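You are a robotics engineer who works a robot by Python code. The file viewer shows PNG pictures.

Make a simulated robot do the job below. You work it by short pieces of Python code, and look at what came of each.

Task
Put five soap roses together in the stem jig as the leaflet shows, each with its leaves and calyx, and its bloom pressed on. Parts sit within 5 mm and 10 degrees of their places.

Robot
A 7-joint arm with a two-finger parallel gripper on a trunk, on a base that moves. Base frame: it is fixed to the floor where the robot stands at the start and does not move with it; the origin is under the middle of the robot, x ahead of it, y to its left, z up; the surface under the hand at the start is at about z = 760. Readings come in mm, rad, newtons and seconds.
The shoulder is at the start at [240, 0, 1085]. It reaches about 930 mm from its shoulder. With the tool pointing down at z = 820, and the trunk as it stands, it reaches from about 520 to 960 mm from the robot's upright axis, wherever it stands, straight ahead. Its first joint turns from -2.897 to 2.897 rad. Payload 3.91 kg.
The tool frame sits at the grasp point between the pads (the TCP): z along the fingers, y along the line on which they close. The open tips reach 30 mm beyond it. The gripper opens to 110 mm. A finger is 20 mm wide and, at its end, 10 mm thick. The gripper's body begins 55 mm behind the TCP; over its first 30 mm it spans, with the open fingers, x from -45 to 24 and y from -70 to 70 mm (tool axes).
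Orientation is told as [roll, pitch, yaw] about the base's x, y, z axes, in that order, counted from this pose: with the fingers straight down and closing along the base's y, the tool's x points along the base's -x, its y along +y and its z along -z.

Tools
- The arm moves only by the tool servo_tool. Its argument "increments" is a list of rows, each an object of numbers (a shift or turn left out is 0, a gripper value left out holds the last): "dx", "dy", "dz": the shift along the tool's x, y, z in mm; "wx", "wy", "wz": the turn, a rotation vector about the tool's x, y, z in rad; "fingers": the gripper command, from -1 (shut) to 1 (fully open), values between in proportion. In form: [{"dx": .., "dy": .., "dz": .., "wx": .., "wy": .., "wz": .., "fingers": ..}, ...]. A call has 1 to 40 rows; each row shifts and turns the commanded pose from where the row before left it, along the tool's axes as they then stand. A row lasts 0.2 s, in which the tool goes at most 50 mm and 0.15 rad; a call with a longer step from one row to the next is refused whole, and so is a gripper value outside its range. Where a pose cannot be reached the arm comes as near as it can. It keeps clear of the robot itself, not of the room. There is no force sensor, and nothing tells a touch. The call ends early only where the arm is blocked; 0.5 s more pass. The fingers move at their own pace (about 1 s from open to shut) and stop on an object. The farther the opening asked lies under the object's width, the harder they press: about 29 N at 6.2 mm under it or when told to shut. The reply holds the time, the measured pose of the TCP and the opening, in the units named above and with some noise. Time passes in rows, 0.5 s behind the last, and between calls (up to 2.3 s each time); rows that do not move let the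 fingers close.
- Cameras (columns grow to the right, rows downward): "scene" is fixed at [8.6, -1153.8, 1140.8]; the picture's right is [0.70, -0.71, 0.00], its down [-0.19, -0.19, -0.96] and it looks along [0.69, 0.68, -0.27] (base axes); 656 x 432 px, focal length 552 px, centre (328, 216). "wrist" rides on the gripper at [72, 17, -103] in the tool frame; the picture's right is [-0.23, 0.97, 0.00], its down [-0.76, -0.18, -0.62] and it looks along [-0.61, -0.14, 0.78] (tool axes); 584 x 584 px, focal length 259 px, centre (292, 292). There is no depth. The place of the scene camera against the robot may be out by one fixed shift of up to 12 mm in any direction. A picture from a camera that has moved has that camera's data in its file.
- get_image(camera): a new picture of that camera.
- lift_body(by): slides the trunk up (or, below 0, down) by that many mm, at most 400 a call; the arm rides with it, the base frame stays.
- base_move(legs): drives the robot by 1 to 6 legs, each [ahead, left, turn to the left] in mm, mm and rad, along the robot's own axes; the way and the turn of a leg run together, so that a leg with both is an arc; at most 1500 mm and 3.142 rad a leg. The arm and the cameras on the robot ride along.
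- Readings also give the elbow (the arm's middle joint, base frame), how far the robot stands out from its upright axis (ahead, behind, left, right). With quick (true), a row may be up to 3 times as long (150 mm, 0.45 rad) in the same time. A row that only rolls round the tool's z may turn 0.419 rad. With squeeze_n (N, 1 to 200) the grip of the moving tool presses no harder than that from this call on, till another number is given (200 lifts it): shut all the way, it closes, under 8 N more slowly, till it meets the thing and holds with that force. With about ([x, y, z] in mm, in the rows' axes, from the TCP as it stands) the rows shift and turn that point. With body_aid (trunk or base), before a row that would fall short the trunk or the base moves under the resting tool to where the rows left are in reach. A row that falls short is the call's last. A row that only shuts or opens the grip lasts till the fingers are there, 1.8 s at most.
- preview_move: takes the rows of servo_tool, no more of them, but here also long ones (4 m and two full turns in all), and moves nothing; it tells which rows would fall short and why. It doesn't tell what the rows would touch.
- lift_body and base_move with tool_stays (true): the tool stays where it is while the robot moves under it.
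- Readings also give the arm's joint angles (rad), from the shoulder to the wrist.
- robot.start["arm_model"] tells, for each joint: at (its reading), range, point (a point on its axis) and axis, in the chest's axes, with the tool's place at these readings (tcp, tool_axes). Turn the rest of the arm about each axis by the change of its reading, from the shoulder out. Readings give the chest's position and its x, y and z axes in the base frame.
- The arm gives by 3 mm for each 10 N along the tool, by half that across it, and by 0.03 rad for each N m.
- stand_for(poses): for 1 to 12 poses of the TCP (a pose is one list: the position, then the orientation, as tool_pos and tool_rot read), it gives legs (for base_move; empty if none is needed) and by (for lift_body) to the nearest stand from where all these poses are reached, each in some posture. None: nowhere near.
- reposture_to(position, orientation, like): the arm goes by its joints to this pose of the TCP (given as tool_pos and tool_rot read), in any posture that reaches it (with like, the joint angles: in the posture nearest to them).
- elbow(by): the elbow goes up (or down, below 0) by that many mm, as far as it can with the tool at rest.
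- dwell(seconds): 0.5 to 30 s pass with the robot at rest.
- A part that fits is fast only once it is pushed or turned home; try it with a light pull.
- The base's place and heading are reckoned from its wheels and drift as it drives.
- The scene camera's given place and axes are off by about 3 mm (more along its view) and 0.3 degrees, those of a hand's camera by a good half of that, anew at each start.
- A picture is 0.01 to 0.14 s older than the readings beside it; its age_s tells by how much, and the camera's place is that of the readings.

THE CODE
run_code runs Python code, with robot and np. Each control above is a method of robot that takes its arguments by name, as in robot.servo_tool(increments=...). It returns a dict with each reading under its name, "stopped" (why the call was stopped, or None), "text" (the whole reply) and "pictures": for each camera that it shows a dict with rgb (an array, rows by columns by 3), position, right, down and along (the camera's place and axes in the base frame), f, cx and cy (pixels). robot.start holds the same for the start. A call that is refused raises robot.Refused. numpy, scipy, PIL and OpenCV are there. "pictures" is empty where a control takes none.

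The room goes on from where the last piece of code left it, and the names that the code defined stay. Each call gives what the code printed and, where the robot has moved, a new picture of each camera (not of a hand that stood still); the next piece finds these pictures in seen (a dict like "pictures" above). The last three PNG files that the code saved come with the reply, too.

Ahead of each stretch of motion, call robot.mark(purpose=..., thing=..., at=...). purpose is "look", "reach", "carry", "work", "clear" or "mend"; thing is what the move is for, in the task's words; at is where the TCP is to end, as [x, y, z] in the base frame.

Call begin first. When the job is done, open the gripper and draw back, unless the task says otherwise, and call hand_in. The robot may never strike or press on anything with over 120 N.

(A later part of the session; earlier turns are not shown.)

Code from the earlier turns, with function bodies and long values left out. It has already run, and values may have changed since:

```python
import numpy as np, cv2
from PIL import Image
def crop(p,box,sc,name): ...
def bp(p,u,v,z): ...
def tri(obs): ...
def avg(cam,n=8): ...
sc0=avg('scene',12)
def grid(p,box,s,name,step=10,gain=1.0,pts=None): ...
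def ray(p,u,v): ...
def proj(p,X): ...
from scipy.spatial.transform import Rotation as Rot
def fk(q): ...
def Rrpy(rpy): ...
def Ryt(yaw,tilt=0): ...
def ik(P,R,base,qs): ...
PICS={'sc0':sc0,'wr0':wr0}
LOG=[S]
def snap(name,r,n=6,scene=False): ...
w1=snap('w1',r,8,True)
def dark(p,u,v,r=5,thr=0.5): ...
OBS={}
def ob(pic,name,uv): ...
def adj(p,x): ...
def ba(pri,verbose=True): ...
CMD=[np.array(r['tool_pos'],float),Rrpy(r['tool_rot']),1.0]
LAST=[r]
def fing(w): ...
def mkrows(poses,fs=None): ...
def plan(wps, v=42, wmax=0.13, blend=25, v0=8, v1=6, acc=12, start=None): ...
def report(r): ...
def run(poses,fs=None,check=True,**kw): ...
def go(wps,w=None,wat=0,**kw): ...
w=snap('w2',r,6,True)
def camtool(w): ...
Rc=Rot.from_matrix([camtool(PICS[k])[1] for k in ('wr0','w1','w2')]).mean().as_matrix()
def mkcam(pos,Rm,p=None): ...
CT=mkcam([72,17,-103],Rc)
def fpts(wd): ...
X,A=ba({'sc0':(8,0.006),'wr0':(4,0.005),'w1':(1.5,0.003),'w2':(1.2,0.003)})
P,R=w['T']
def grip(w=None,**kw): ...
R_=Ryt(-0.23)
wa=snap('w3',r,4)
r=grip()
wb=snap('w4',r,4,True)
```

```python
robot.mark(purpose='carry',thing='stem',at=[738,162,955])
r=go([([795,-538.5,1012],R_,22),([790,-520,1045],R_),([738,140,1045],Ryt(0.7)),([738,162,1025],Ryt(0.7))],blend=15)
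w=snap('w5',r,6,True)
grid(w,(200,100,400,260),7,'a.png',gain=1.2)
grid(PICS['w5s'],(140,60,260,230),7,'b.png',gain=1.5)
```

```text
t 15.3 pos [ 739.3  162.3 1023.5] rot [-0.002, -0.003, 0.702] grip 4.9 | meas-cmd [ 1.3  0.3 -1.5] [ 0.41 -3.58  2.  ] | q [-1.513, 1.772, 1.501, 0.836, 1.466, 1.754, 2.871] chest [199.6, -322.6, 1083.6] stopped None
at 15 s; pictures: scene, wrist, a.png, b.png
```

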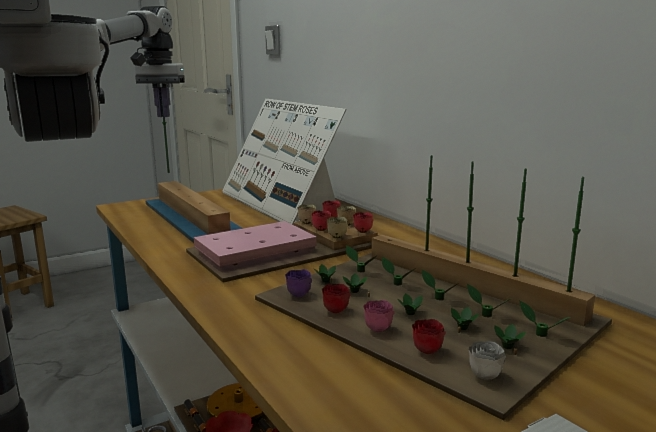

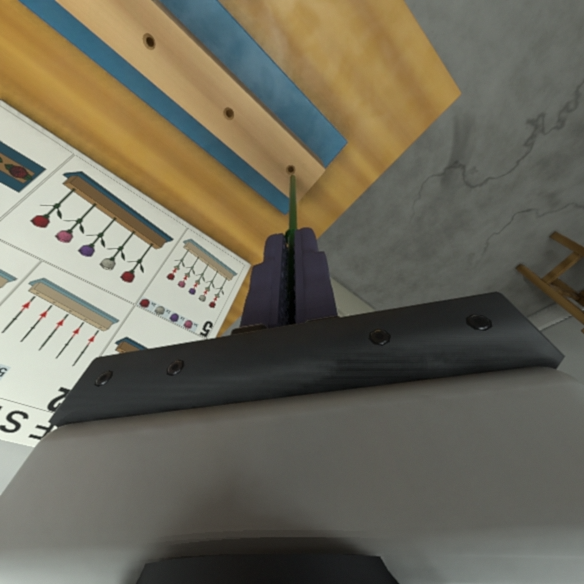

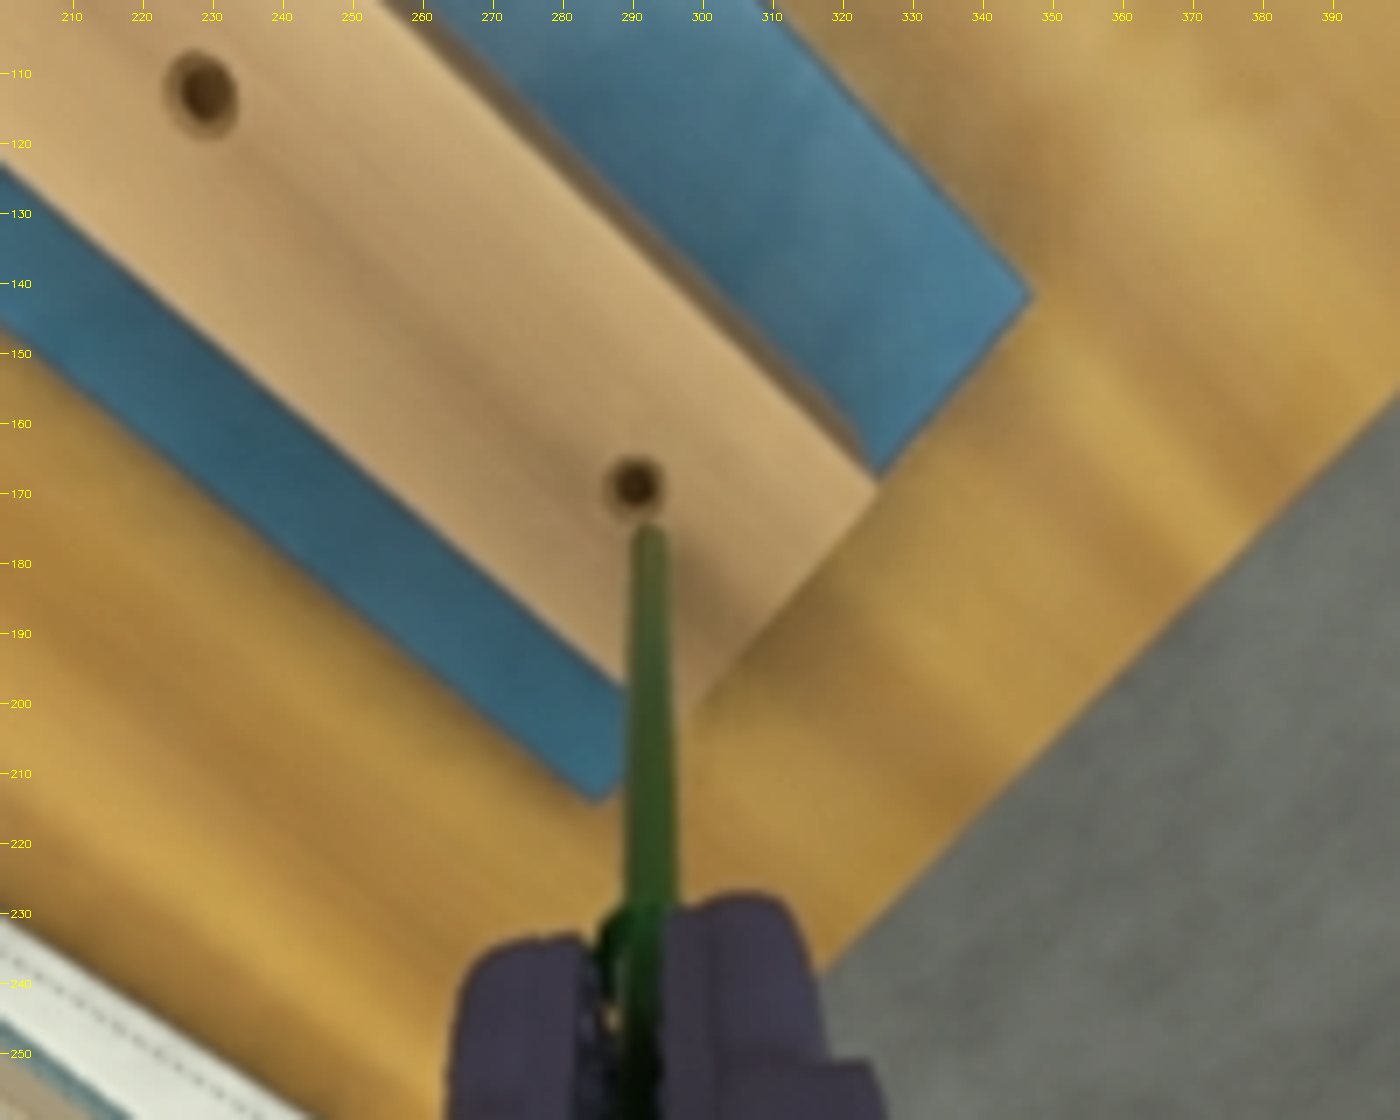

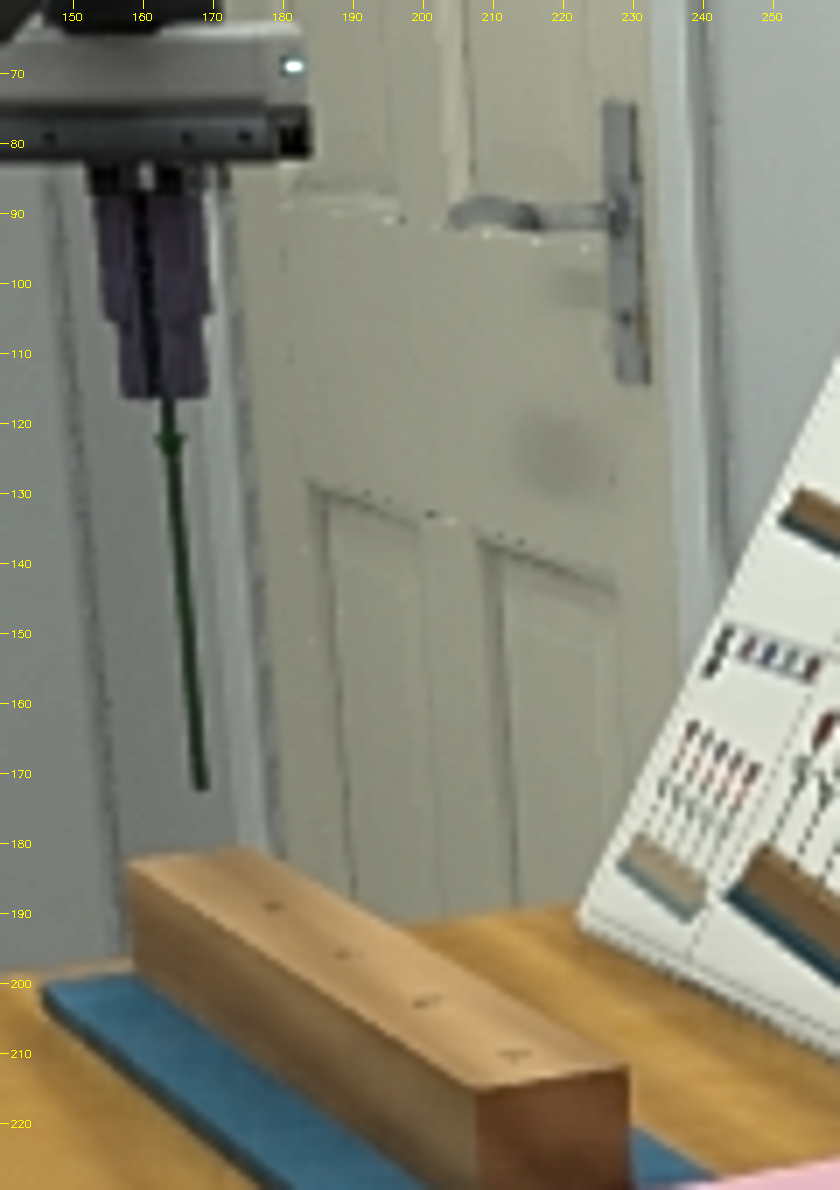

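```python
def hole(p,u,v,r=8):
    # centre of the chamfer's outer rim: ellipse through radial edge points
    g=p['f32'].mean(2).astype(np.float32); pts=[]
    from scipy.ndimage import map_coordinates as mc
    for it in range(2):
        pts=[]
        for a in np.linspace(0,2*np.pi,36,endpoint=False):
            s=np.arange(0,r+3,0.1); pr=mc(g,[v+s*np.sin(a),u+s*np.cos(a)],order=1); bg=np.median(pr[-20:])
            idx=np.where(pr<bg*0.9)[0]
            if len(idx) and idx[-1]<len(s)-20: pts.append((u+s[idx[-1]]*np.cos(a),v+s[idx[-1]]*np.sin(a)))
        e=cv2.fitEllipse(np.array(pts,np.float32)); u,v=e[0]
    return e
for k,uv,rr in (('j5',(290.3,169),5),('j4',(228.3,113),8),('j3',(150,41),10)):
    e=hole(w,*uv,rr); print(k,e); ob('w5',k,e[0])
X,A=ba({'sc0':(8,0.006),'wr0':(4,0.005),'w1':(1.5,0.003),'w2':(1.2,0.003),'w5':(1.2,0.003)},False)
for k in ('j1','j2','j3','j4','j5'): print(k,X[k])
print(A)
scA=adj(sc0,A['sc0']); wA=adj(w,A['w5'])
print('foot',tri([(scA,168,172.2),(wA,292.3,176.3)]))
im=Image.fromarray(w['rgb']).crop((0,90,270,450)).resize((1080,1440),Image.BICUBIC).rotate(210,expand=True,resample=Image.BICUBIC); im.save('a.png')
```

```text
j5 ((290.2543029785156, 168.9989013671875), (9.485316276550293, 10.182123184204102), 56.466800689697266)
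j4 ((228.20970153808594, 113.1407699584961), (11.136567115783691, 13.560016632080078), 157.66241455078125)
j3 ((148.562255859375, 41.089046478271484), (11.984724044799805, 18.27737808227539), 155.27366638183594)
j1 [ 665.76 -150.41  816.52]
j2 [682.9 -72.7 816.9]
j3 [701.29   5.   816.61]
j4 [719.55  82.81 817.27]
j5 [737.77 161.01 815.17]
{'sc0': array([ 2.56,  3.04, -7.13, -0.  ,  0.  ,  0.  ]), 'wr0': array([ 4.98,  3.87, -2.04,  0.  , -0.  ,  0.  ]), 'w1': array([-0.03, -0.69,  0.18, -0.  , -0.  ,  0.  ]), 'w2': array([-0.63, -0.08,  0.3 ,  0.  ,  0.  ,  0.  ]), 'w5': array([ 0.19,  0.13, -0.09,  0.  , -0.  , -0.  ])}
foot (array([736.94, 162.29, 847.11]), [array([-0.3,  0.1]), array([-0.7,  0.5])])
at 15 s; pictures: a.png
```

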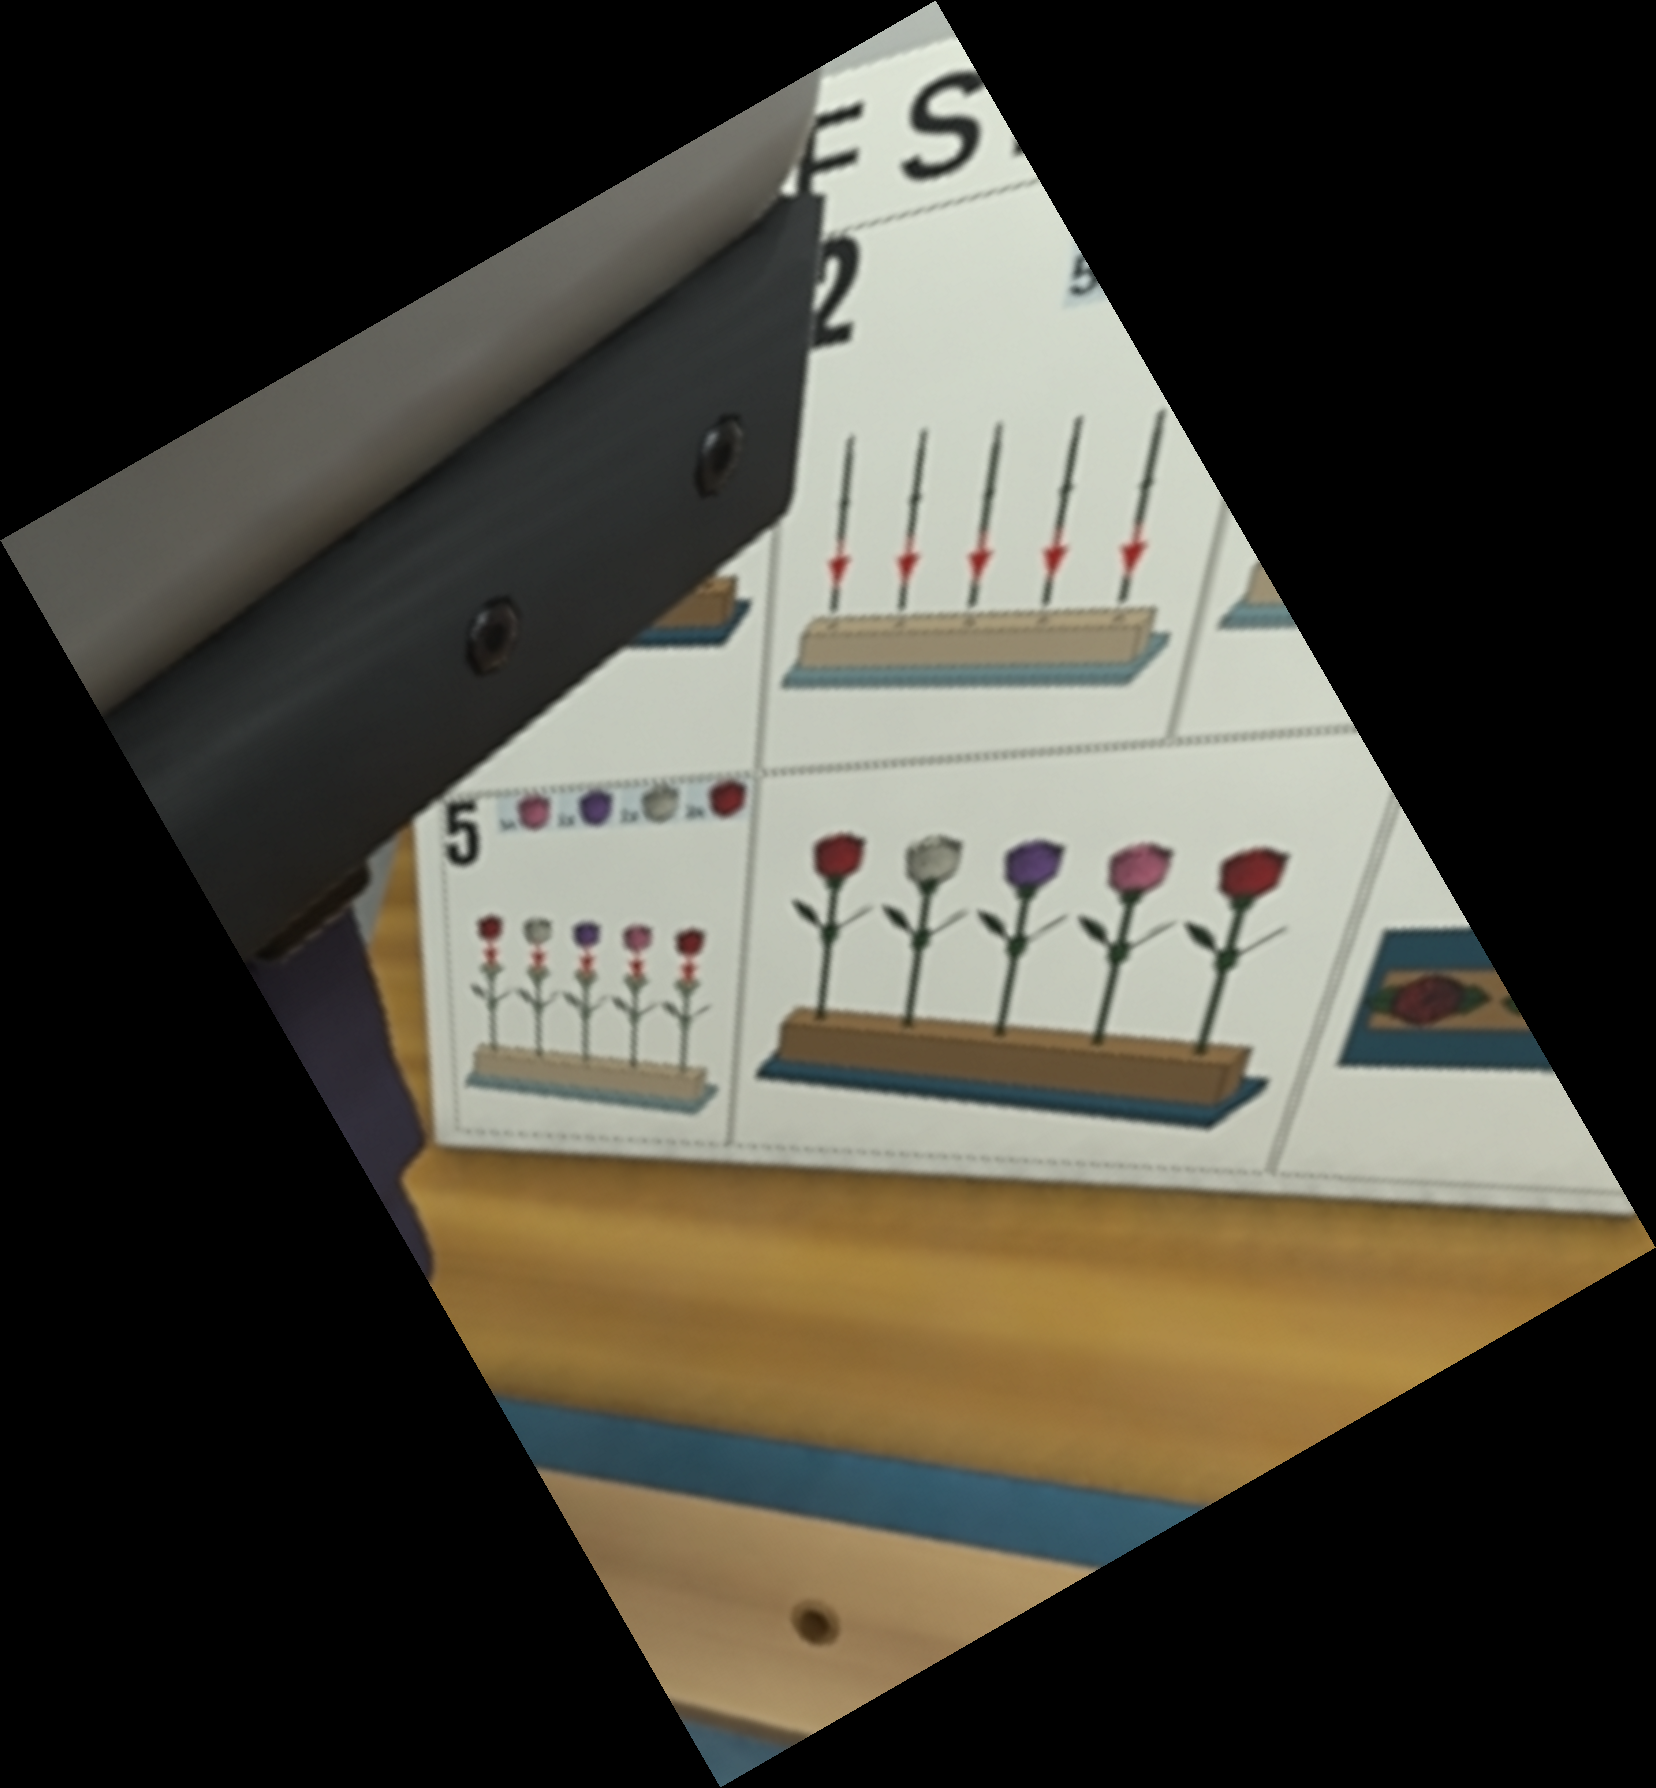

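```python
ZJ=816.5
ft=bp(wA,292.3,176.6,847); h=bp(wA,290.25,169.0,ZJ); print(ft,h,h-ft)
d=h-ft
tgt=CMD[0]+[d[0],d[1],-26]
r=go([(tgt,CMD[1])],v=14)
w=snap('w6',r,6,True)
grid(w,(262,150,322,210),16,'a.png',gain=1.2,step=5)
grid(PICS['w6s'],(145,150,205,210),12,'b.png',gain=1.5)
```

```text
[736.43 162.81 847.  ] [737.49 160.84 816.5 ] [  1.06  -1.97 -30.5 ]
t 16.3 pos [739.9 161.3 998.1] rot [-0.002, -0.005, 0.702] grip 4.9 | meas-cmd [ 0.84  1.27 -0.9 ] [ 1.7  -5.11  1.99] | q [-1.532, 1.737, 1.511, 0.887, 1.478, 1.717, 2.843] chest [199.5, -322.6, 1083.6] stopped None
at 16 s; pictures: scene, wrist, a.png, b.png
```

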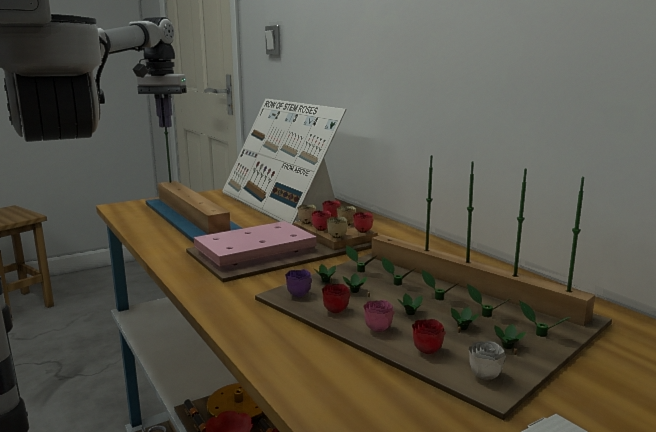

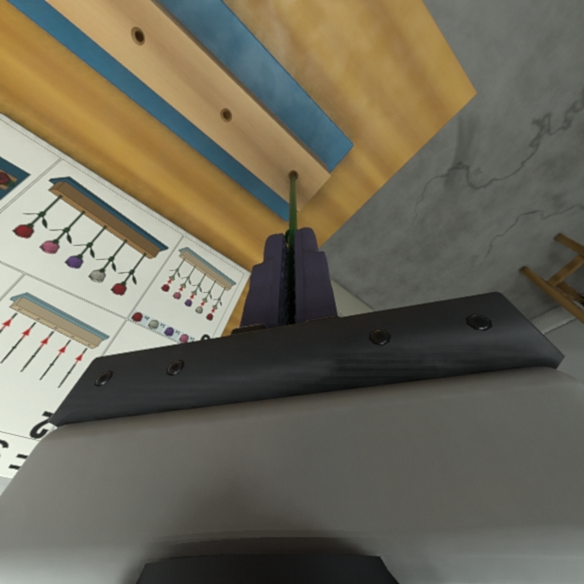

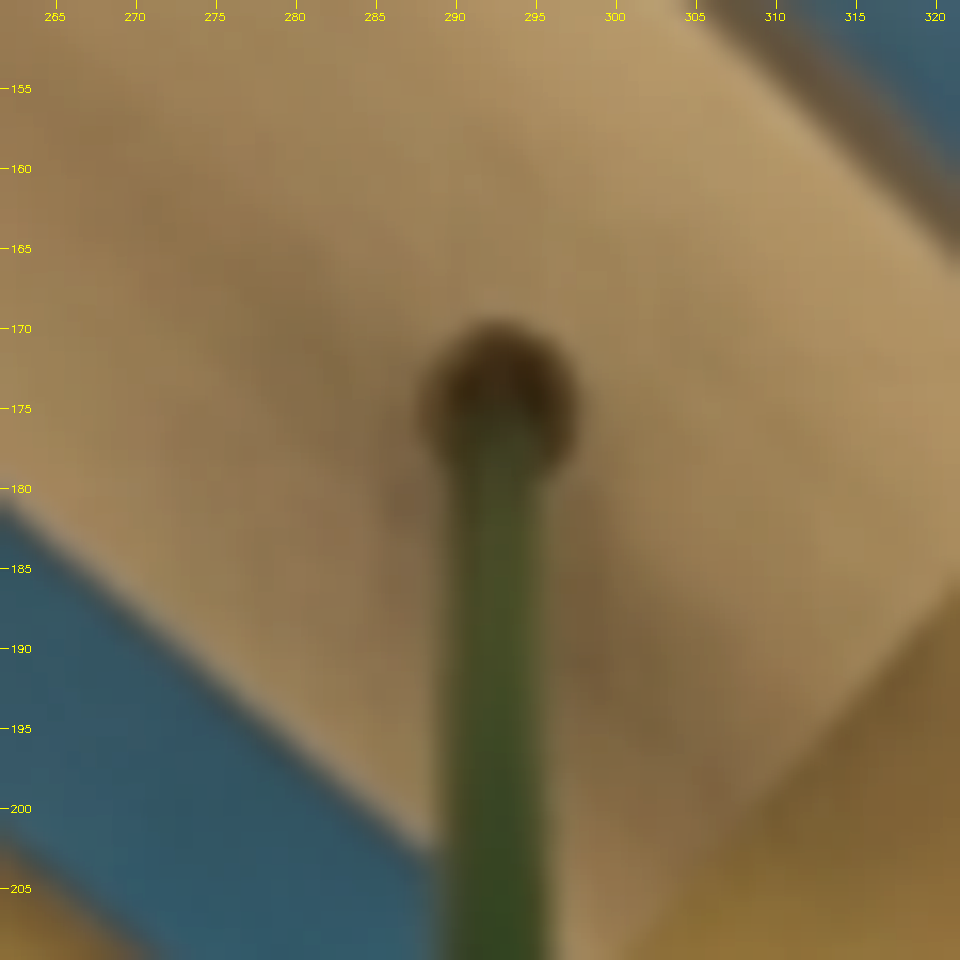

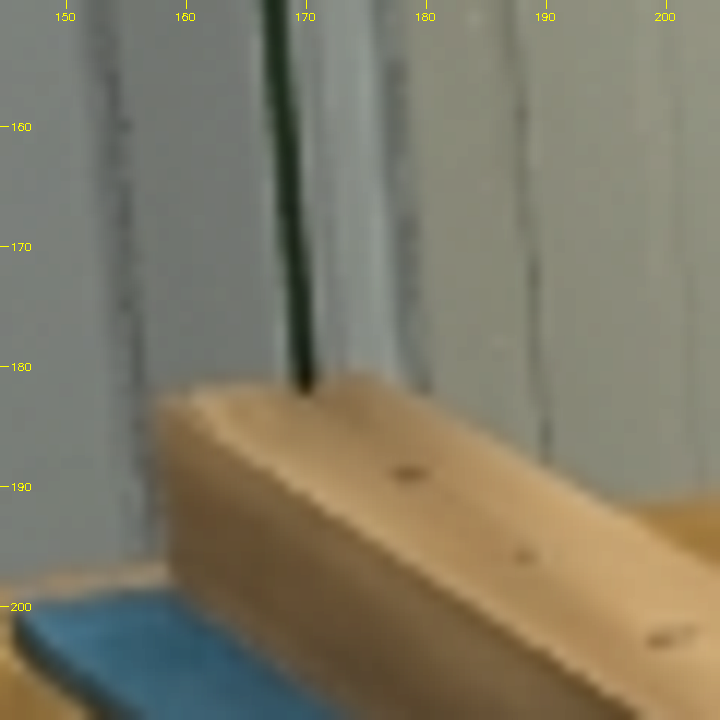

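```python
Rb=Rot.from_euler('z',-0.2305).as_matrix(); CH=np.array([199.55,-322.6,1083.5])
def fkw(r):
    p,R,_=fk(np.array(r['joint angles'])); c=CH.copy(); c[2]=r['chest position'][2]
    return Rb@p+c, Rb@R
_rep=report
def report(r):
    P=np.array(r['tool_pos']); R=Rrpy(r['tool_rot']); Pf,Rf=fkw(r)
    print('t',r['time_s'],'cmd',CMD[0],'grip',r['grip_width'],'| meas-cmd',P-CMD[0],(Rot.from_matrix(R@CMD[1].T).as_rotvec()*1000).round(0),'| fk-cmd',Pf-CMD[0],(Rot.from_matrix(Rf@CMD[1].T).as_rotvec()*1000).round(0),'| q',r['joint angles'],'zc',r['chest position'][2],r['stopped'] or '')
report(r)
robot.mark(purpose='work',thing='stem',at=[739,160,953])
r=go([(CMD[0]+[0,0,-39],CMD[1])],v=9,v0=4,v1=4)
w=snap('w7',r,4,True)
grid(w,(252,160,332,260),10,'a.png',gain=1.2,step=5)
```

```text
t 16.3 cmd [739.06 160.03 999.  ] grip 4.9 | meas-cmd [ 0.84  1.27 -0.9 ] [ 2. -5.  2.] | fk-cmd [ 0.32 -1.12 -1.47] [ 1. -4.  1.] | q [-1.532, 1.737, 1.511, 0.887, 1.478, 1.717, 2.843] zc 1083.6 
t 17.8 cmd [739.06 160.03 960.  ] grip 4.9 | meas-cmd [ 0.44 -0.23 -1.  ] [ 0. -4.  2.] | fk-cmd [-0.27 -1.37 -1.65] [ 1. -2.  2.] | q [-1.552, 1.686, 1.536, 0.934, 1.499, 1.665, 2.822] zc 1083.6
at 18 s; pictures: scene, wrist, a.png
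```

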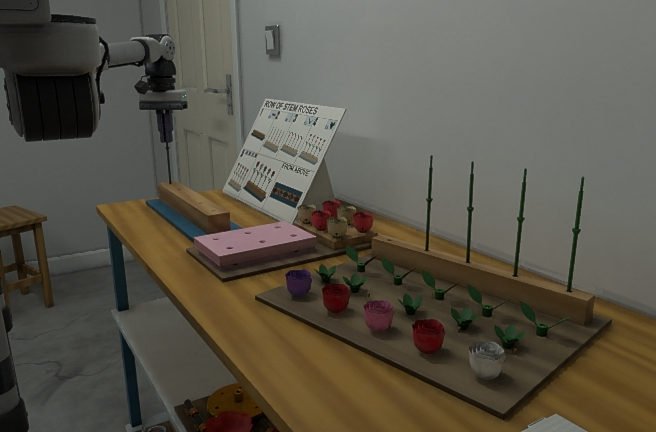

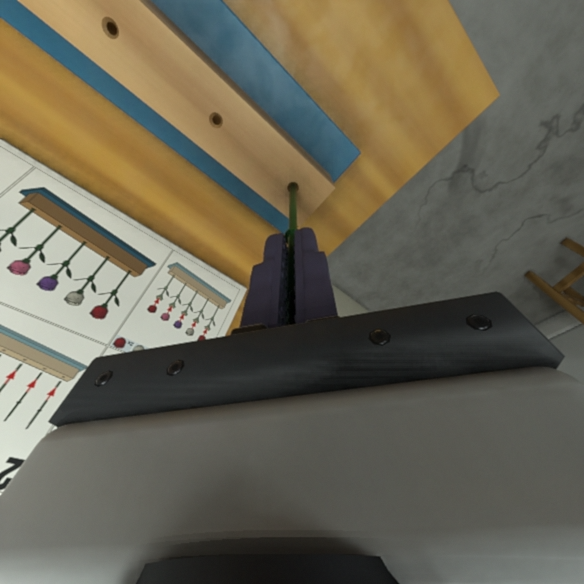

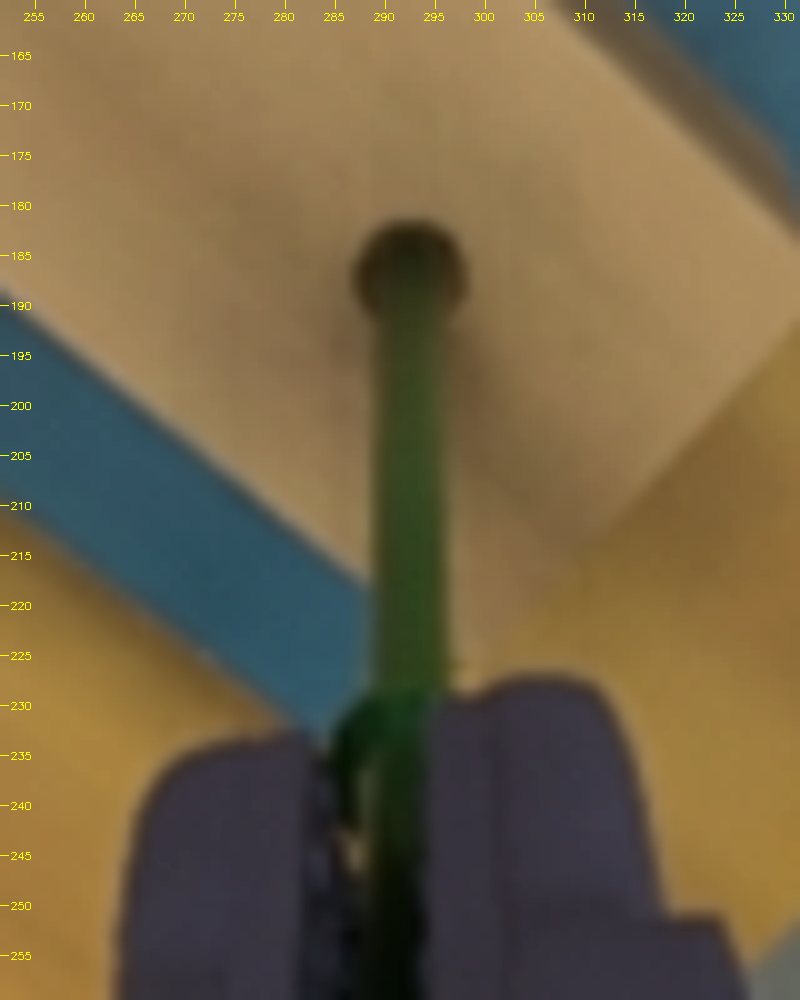

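```python
r=go([(CMD[0]+[0,0,-9],CMD[1])],v=4,v0=3,v1=3)
w=snap('w8',r,4,True)
grid(w,(252,160,332,260),10,'a.png',gain=1.2,step=5)
```

```text
t 18.7 cmd [739.06 160.03 951.  ] grip 4.9 | meas-cmd [-0.26 -0.23 -1.4 ] [ 0. -4.  2.] | fk-cmd [-0.12 -1.44 -1.48] [ 0. -3.  1.] | q [-1.555, 1.674, 1.541, 0.941, 1.504, 1.653, 2.82] zc 1083.6
at 19 s; pictures: scene, wrist, a.png
```

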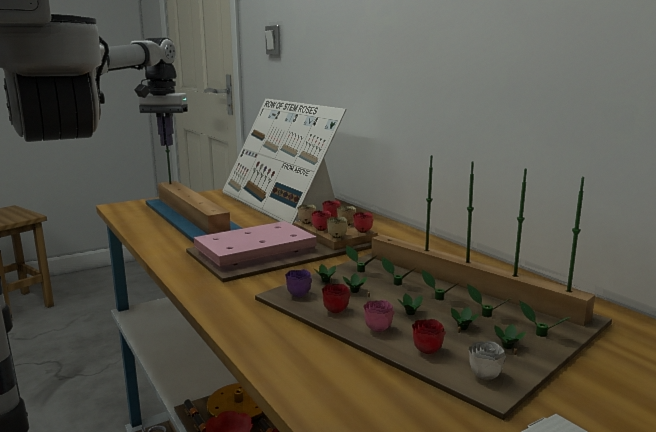

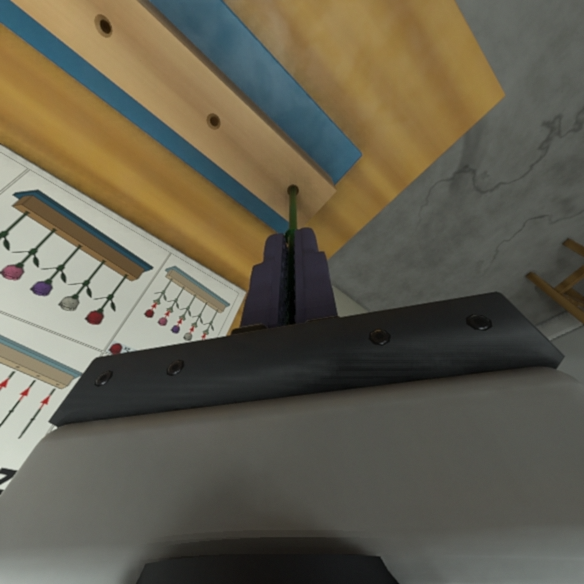

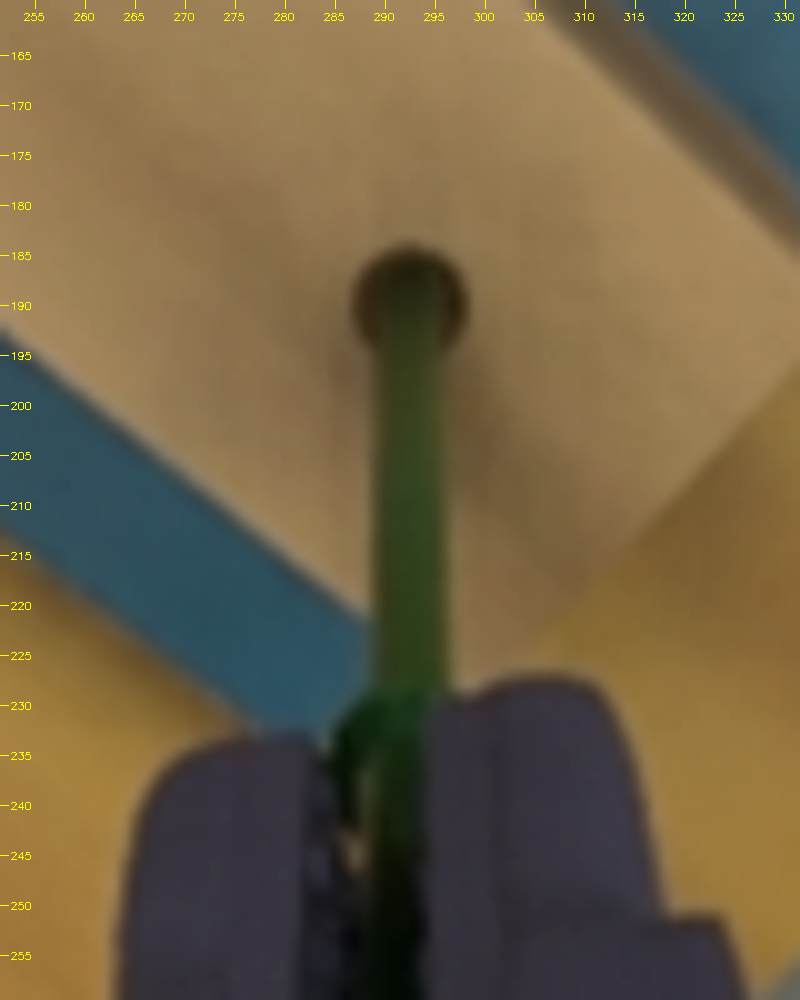

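```python
r=go([(CMD[0]+[0,0,-6],CMD[1])],v=3,v0=3,v1=3)
w=snap('w9',r,4,True)
grid(w,(252,160,332,260),10,'a.png',gain=1.2,step=5)
```

```text
t 19.3 cmd [739.06 160.03 945.  ] grip 4.9 | meas-cmd [-0.56 -0.53  4.1 ] [ 3. -5.  1.] | fk-cmd [-0.14 -1.07  3.57] [ 2. -5.  1.] | q [-1.557, 1.672, 1.541, 0.944, 1.506, 1.649, 2.819] zc 1083.9
at 19 s; pictures: scene, wrist, a.png
```

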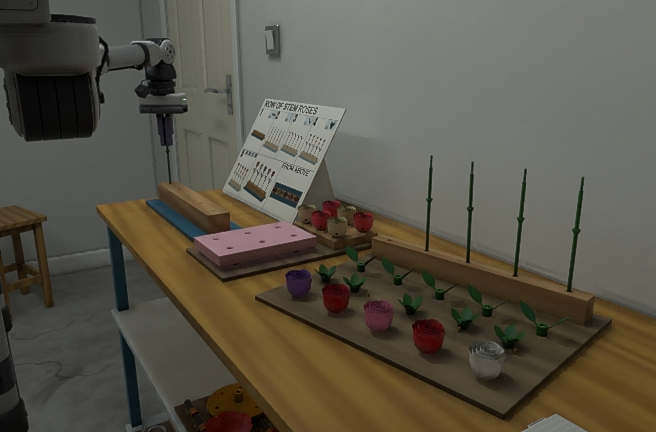

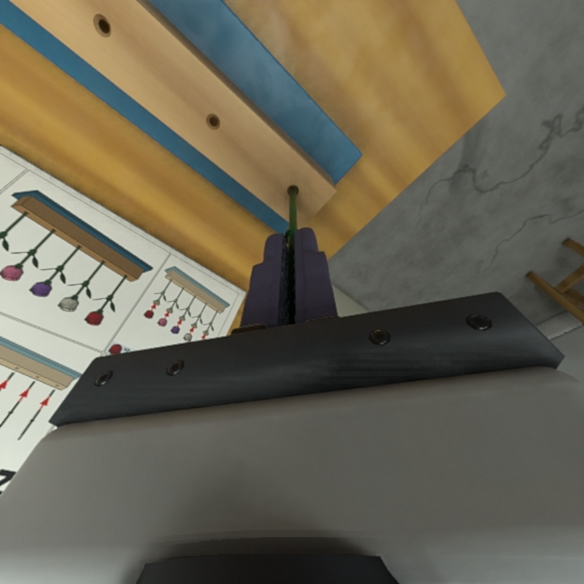

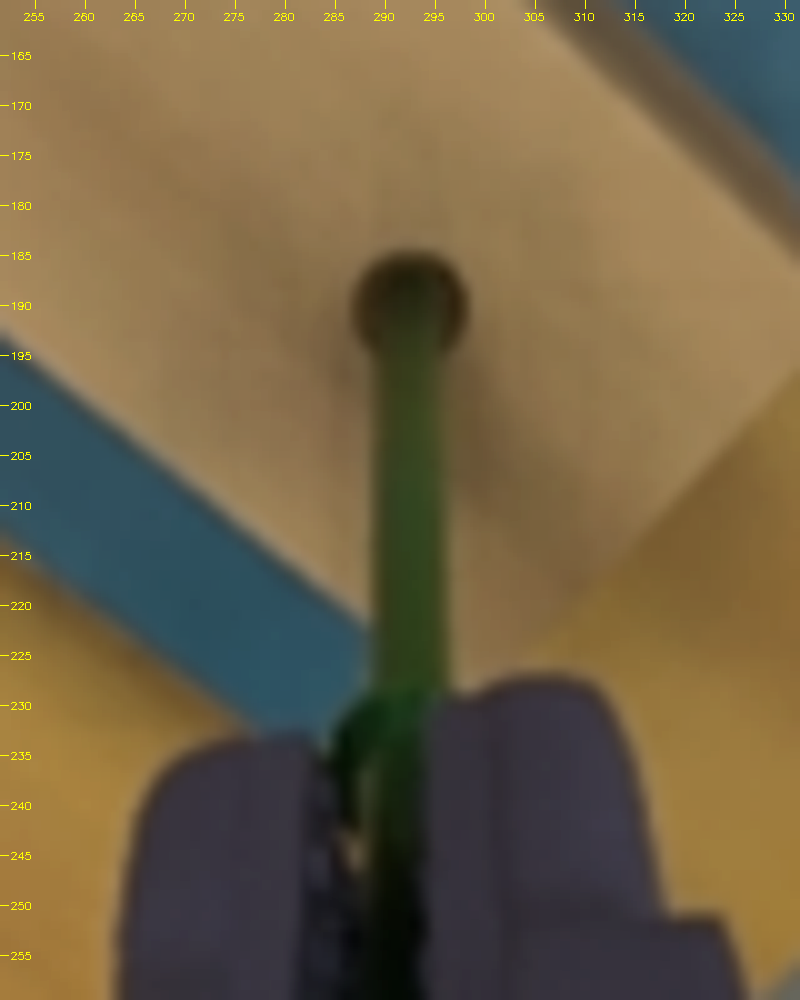

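```python
r=go([([CMD[0][0],CMD[0][1],952],CMD[1])],v=4,v0=4,v1=4)
```

```text
t 20.0 cmd [739.06 160.03 952.  ] grip 4.9 | meas-cmd [ 0.14  0.17 -2.2 ] [-1.  2.  2.] | fk-cmd [ 0.03 -0.5  -0.54] [ 1. -2.  1.] | q [-1.552, 1.676, 1.541, 0.934, 1.504, 1.655, 2.824] zc 1084.2
at 20 s; pictures: scene, wrist
```

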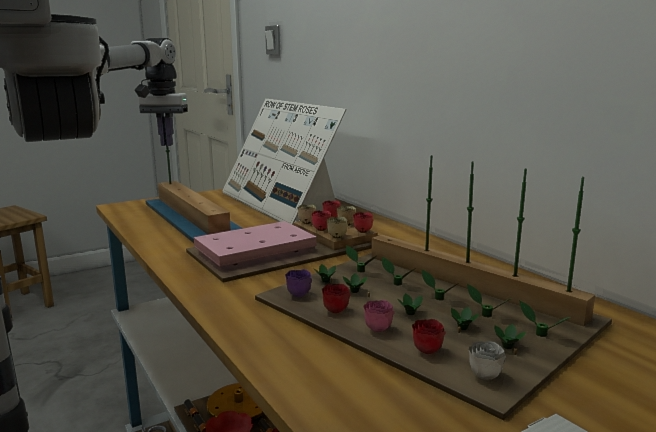

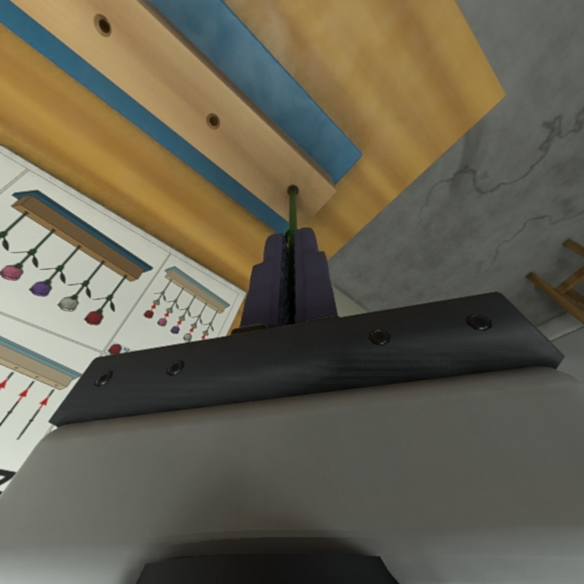

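```python
w=snap('w10',r,4,True)
for k in ('w7','w8','w9','w10'):
    p=PICS[k]; a=proj(p,X['j4']); b=proj(p,X['j3']); e4=hole(p,*a,9)[0]; e3=hole(p,*b,12)[0]
    A4=bp(CT,*e4,140);A3=bp(CT,*e3,140); sc_=80/np.linalg.norm(A4-A3)
    print(k,np.round(e4,2),np.round(e3,2),'height',(243*sc_-103).round(2))
    g=p['f32']; print('   collar',g[226:234,290,1].round(0))
```

```text
w7 [215.41 119.67] [109.72  27.5 ] height 142.16
   collar [52. 52. 54. 49. 42. 38. 38. 36.]
w8 [213.05 120.95] [102.95  25.45] height 134.04
   collar [49. 50. 51. 48. 41. 38. 38. 36.]
w9 [212.64 121.18] [101.7   25.13] height 132.59
   collar [50. 50. 52. 48. 42. 39. 39. 39.]
w10 [212.58 120.8 ] [102.1   24.91] height 133.55
   collar [52. 52. 54. 52. 46. 42. 40. 38.]
at 20 s; pictures: none, as the robot has not moved
```

```python
r=go([([CMD[0][0],CMD[0][1],948],CMD[1])],v=4,v0=4,v1=4)
robot.mark(purpose='clear',thing='stem',at=[739,160,1035])
r=grip(28)
w=snap('w11',r,4,True)
robot.mark(purpose='reach',thing='stem',at=[795,-623,946])
R2=Ryt(-0.3)
r=go([([739,160,1018],CMD[1],25),([742,130,1040],Ryt(0.68)),([793,-600,1040],R2),([794.5,-623,1018],R2,25),([794.5,-623,946],R2,22)],blend=14)
w=snap('w12',r,4,True)
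grid(PICS['w11'],(232,160,352,335),5,'a.png',gain=1.2)
grid(w,(232,160,352,335),5,'b.png',gain=1.2)
```

```text
t 20.4 cmd [739.06 160.03 948.  ] grip 4.9 | meas-cmd [ 0.04 -0.13  1.1 ] [0. 0. 2.] | fk-cmd [-0.22 -0.56  1.8 ] [ 2. -0.  3.] | q [-1.553, 1.674, 1.543, 0.937, 1.506, 1.653, 2.82] zc 1084.4 
t 21.2 cmd [739.06 160.03 948.  ] grip 28.0 | meas-cmd [-0.76 -1.33 -0.1 ] [ 5. -3.  3.] | fk-cmd [-0.31 -0.64 -0.2 ] [ 5. -0.  3.] | q [-1.555, 1.672, 1.545, 0.942, 1.508, 1.649, 2.817] zc 1084.3 
t 27.4 cmd [ 794.5 -623.   946. ] grip 28.0 | meas-cmd [ 2.   0.6 -0.7] [ 0. -2.  3.] | fk-cmd [ 1.05 -0.64 -1.96] [ 0. -0.  1.] | q [-0.478, 1.745, 1.59, 1.501, 1.396, 1.564, 2.189] zc 1083.6
at 27 s; pictures: scene, wrist, a.png, b.png
```

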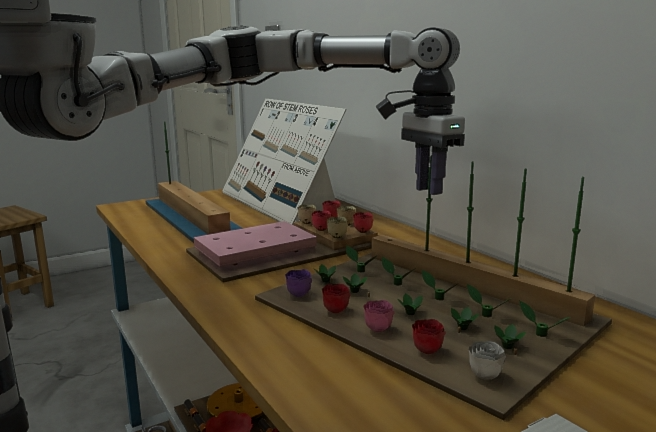

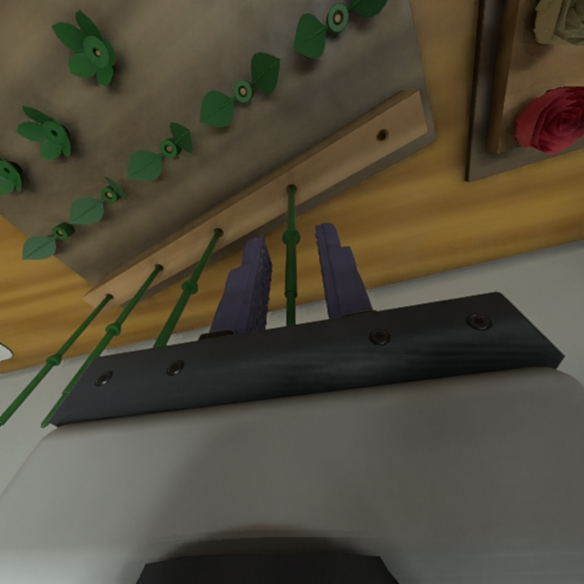

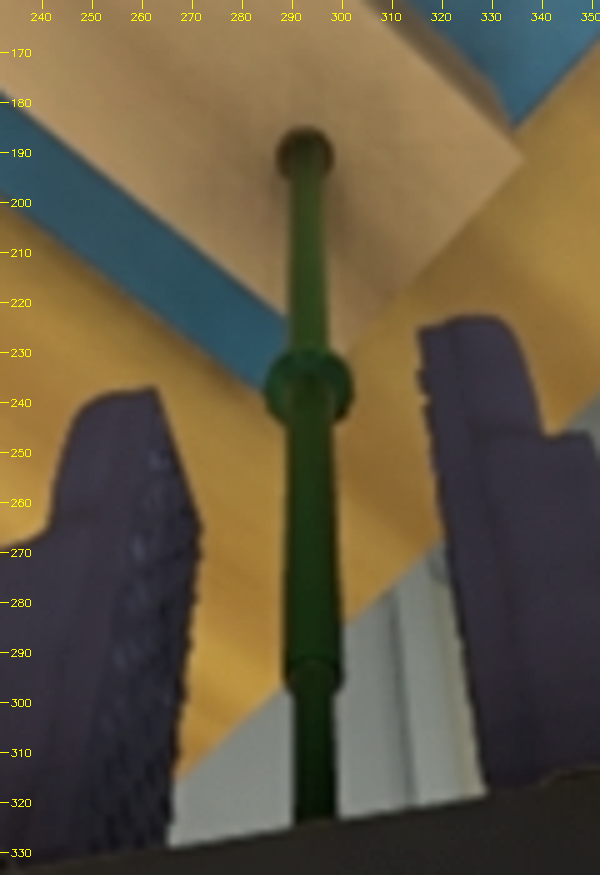

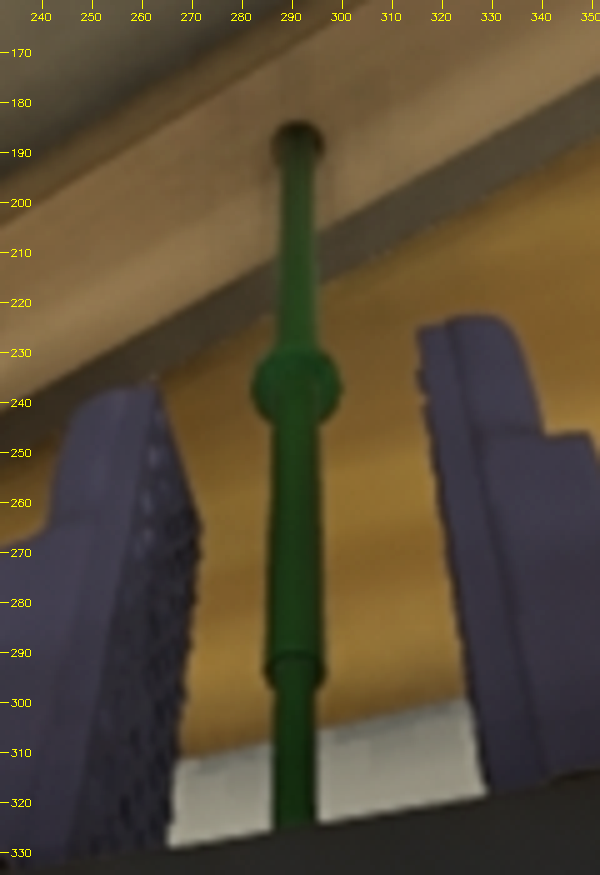

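```python
from scipy.ndimage import map_coordinates as mc
HOLE={i:X['j%d'%i].copy() for i in range(1,6)}
def greenness(p):
    g=p['f32']; return (g[...,1]-g[...,0])/(g.sum(2)+15)
def foot(p,u0=292.3,vr=(165,200)):
    # end of the held stem in the hand picture
    G=greenness(p); v=vr[1]; us=[];vs=[]
    for v in range(vr[1]-14,vr[1]+20):
        row=G[v,int(u0)-8:int(u0)+10]; bg=np.percentile(row,15); d=np.clip(row-bg-0.35*(row.max()-bg),0,None); 
        us.append(int(u0)-8+(d*np.arange(len(d))).sum()/d.sum()); vs.append(v)
    k=np.polyfit(vs[:16],us[:16],0)
    s=np.arange(vr[0],vr[1],0.1); pr=mc(G,[s,np.polyval(k,s)],order=1); top=np.median(pr[-80:]); bg=np.median(pr[:30])
    i=len(s)-1
    while pr[i]>(top*0.4+bg*0.6): i-=1
    return float(k[0]),float(s[i])
print(foot(PICS['w5']))
def stem_to(i,yaw,name):
    P0=CMD[0].copy(); R0_=CMD[1]; H=HOLE[i]; Rj=Ryt(yaw)
    robot.mark(purpose='carry',thing='stem',at=[float(H[0]),float(H[1]),950])
    T=np.array([H[0]+1.2,H[1]-0.6,1024])
    r=go([([P0[0],P0[1],1012],R0_,22),([P0[0]-4,P0[1]+18,1045],R0_),([T[0]-3,T[1]-22,1045],Rj),(T,Rj)],blend=15)
    w=snap(name,r,6,True)
    fu,fv=foot(w); e=hole(w,*proj(w,H),5.5)
    print('foot',fu,fv,'hole',e)
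    grid(w,(262,150,322,210),12,'a.png',gain=1.2,step=5,pts=[(fu,fv),e[0]])
    return w,(fu,fv),e[0]
r=grip()
w,fuv,huv=stem_to(4,0.6,'w13')
```

```text
(290.93415732897313, 175.6999999999994)
t 28.3 cmd [ 794.5 -623.   946. ] grip 5.2 | meas-cmd [ 2.  -1.2 -0.3] [ 0. -2.  3.] | fk-cmd [ 1.09 -1.08 -0.36] [-2. -2. -0.] | q [-0.478, 1.747, 1.588, 1.501, 1.395, 1.564, 2.19] zc 1083.6 
t 33.4 cmd [ 720.75   82.21 1024.  ] grip 5.2 | meas-cmd [-1.45  1.19 -1.4 ] [ 2.  6. -3.] | fk-cmd [-0.53  0.2  -1.74] [ 4.  2. -2.] | q [-1.676, 1.756, 1.426, 1.286, 1.435, 1.761, 2.677] zc 1083.5 
foot 290.388403295827 174.99999999999943 hole ((290.7850036621094, 169.28323364257812), (9.73246955871582, 10.390951156616211), 66.86651611328125)
at 33 s; pictures: scene, wrist, a.png
```

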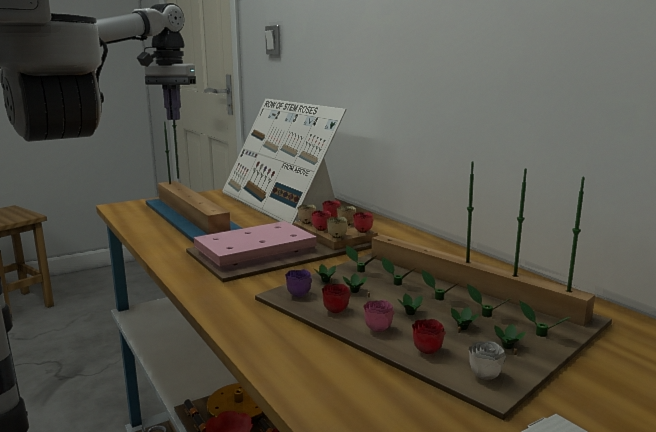

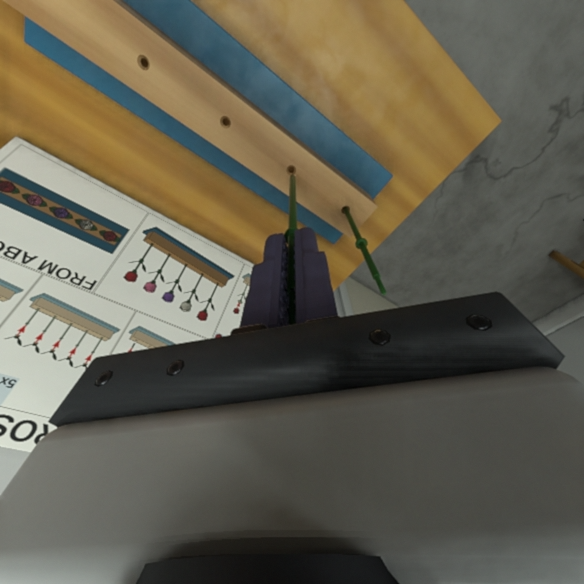

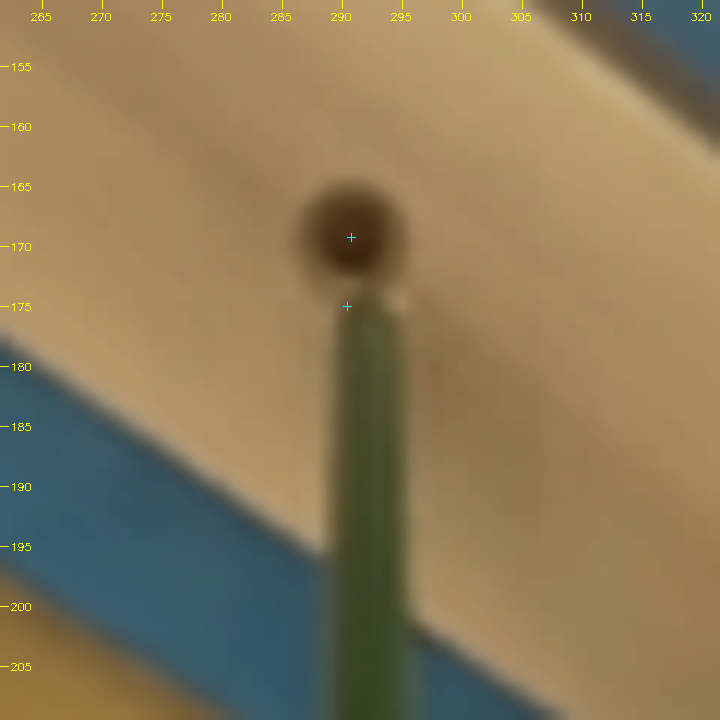

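```python
def foot(p):
    g=p['f32'][...,0]; us=[]
    for v in range(181,190):
        row=g[v,284:301]; bg=np.linspace(row[:2].mean(),row[-2:].mean(),len(row)); d=np.clip(bg-row,0,None); d=np.clip(d-0.4*d.max(),0,None); us.append(284+(d*np.arange(len(d))).sum()/d.sum())
    return float(np.mean(us))
def stem_in(w,fuv,huv,name,FZ=177):
    hz=CMD[0][2]-0.5-ZJ
    d=bp(CT,*huv,hz)-bp(CT,*fuv,FZ); dw=CMD[1]@d; print('shift',d,dw)
    x,y=CMD[0][0]+dw[0],CMD[0][1]+dw[1]; R=CMD[1]; z0=ZJ+FZ
    r=go([([x,y,z0+8],R,14),([x,y,z0-8],R,5)],blend=3,v1=5)
    give=fkw(r)[0][2]-CMD[0][2]
    if give>2.0: raise RuntimeError('blocked at the mouth %.1f'%give)
    robot.mark(purpose='work',thing='stem',at=[float(x),float(y),950])
    r=go([([x,y,954],R,11),([x,y,945.5],R,4)],blend=2,v0=5,v1=3)
    print('give',fkw(r)[0][2]-CMD[0][2])
    w=snap(name,r,4,True); grid(w,(252,160,332,260),8,'a.png',gain=1.2,step=5)
print(foot(w))
stem_in(w,(foot(w),176.3),huv,'w14')
```

```text
292.2191796902035
shift [-0.09 -1.63 30.  ] [  1.   -1.3 -30. ]
t 34.9 cmd [721.74  80.91 985.5 ] grip 5.2 | meas-cmd [-1.14  1.29 -1.7 ] [-1.  0.  0.] | fk-cmd [-0.46  0.08 -2.75] [-2.  1. -3.] | q [-1.688, 1.703, 1.461, 1.325, 1.466, 1.71, 2.662] zc 1083.4 
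t 36.4 cmd [721.74  80.91 945.5 ] grip 5.2 | meas-cmd [0.16 0.49 3.7 ] [0. 0. 0.] | fk-cmd [ 0.22 -0.35  3.78] [ 2.  1. -3.] | q [-1.696, 1.658, 1.497, 1.353, 1.503, 1.662, 2.651] zc 1085.3 
give 3.7844306704699875
at 36 s; pictures: scene, wrist, a.png
```

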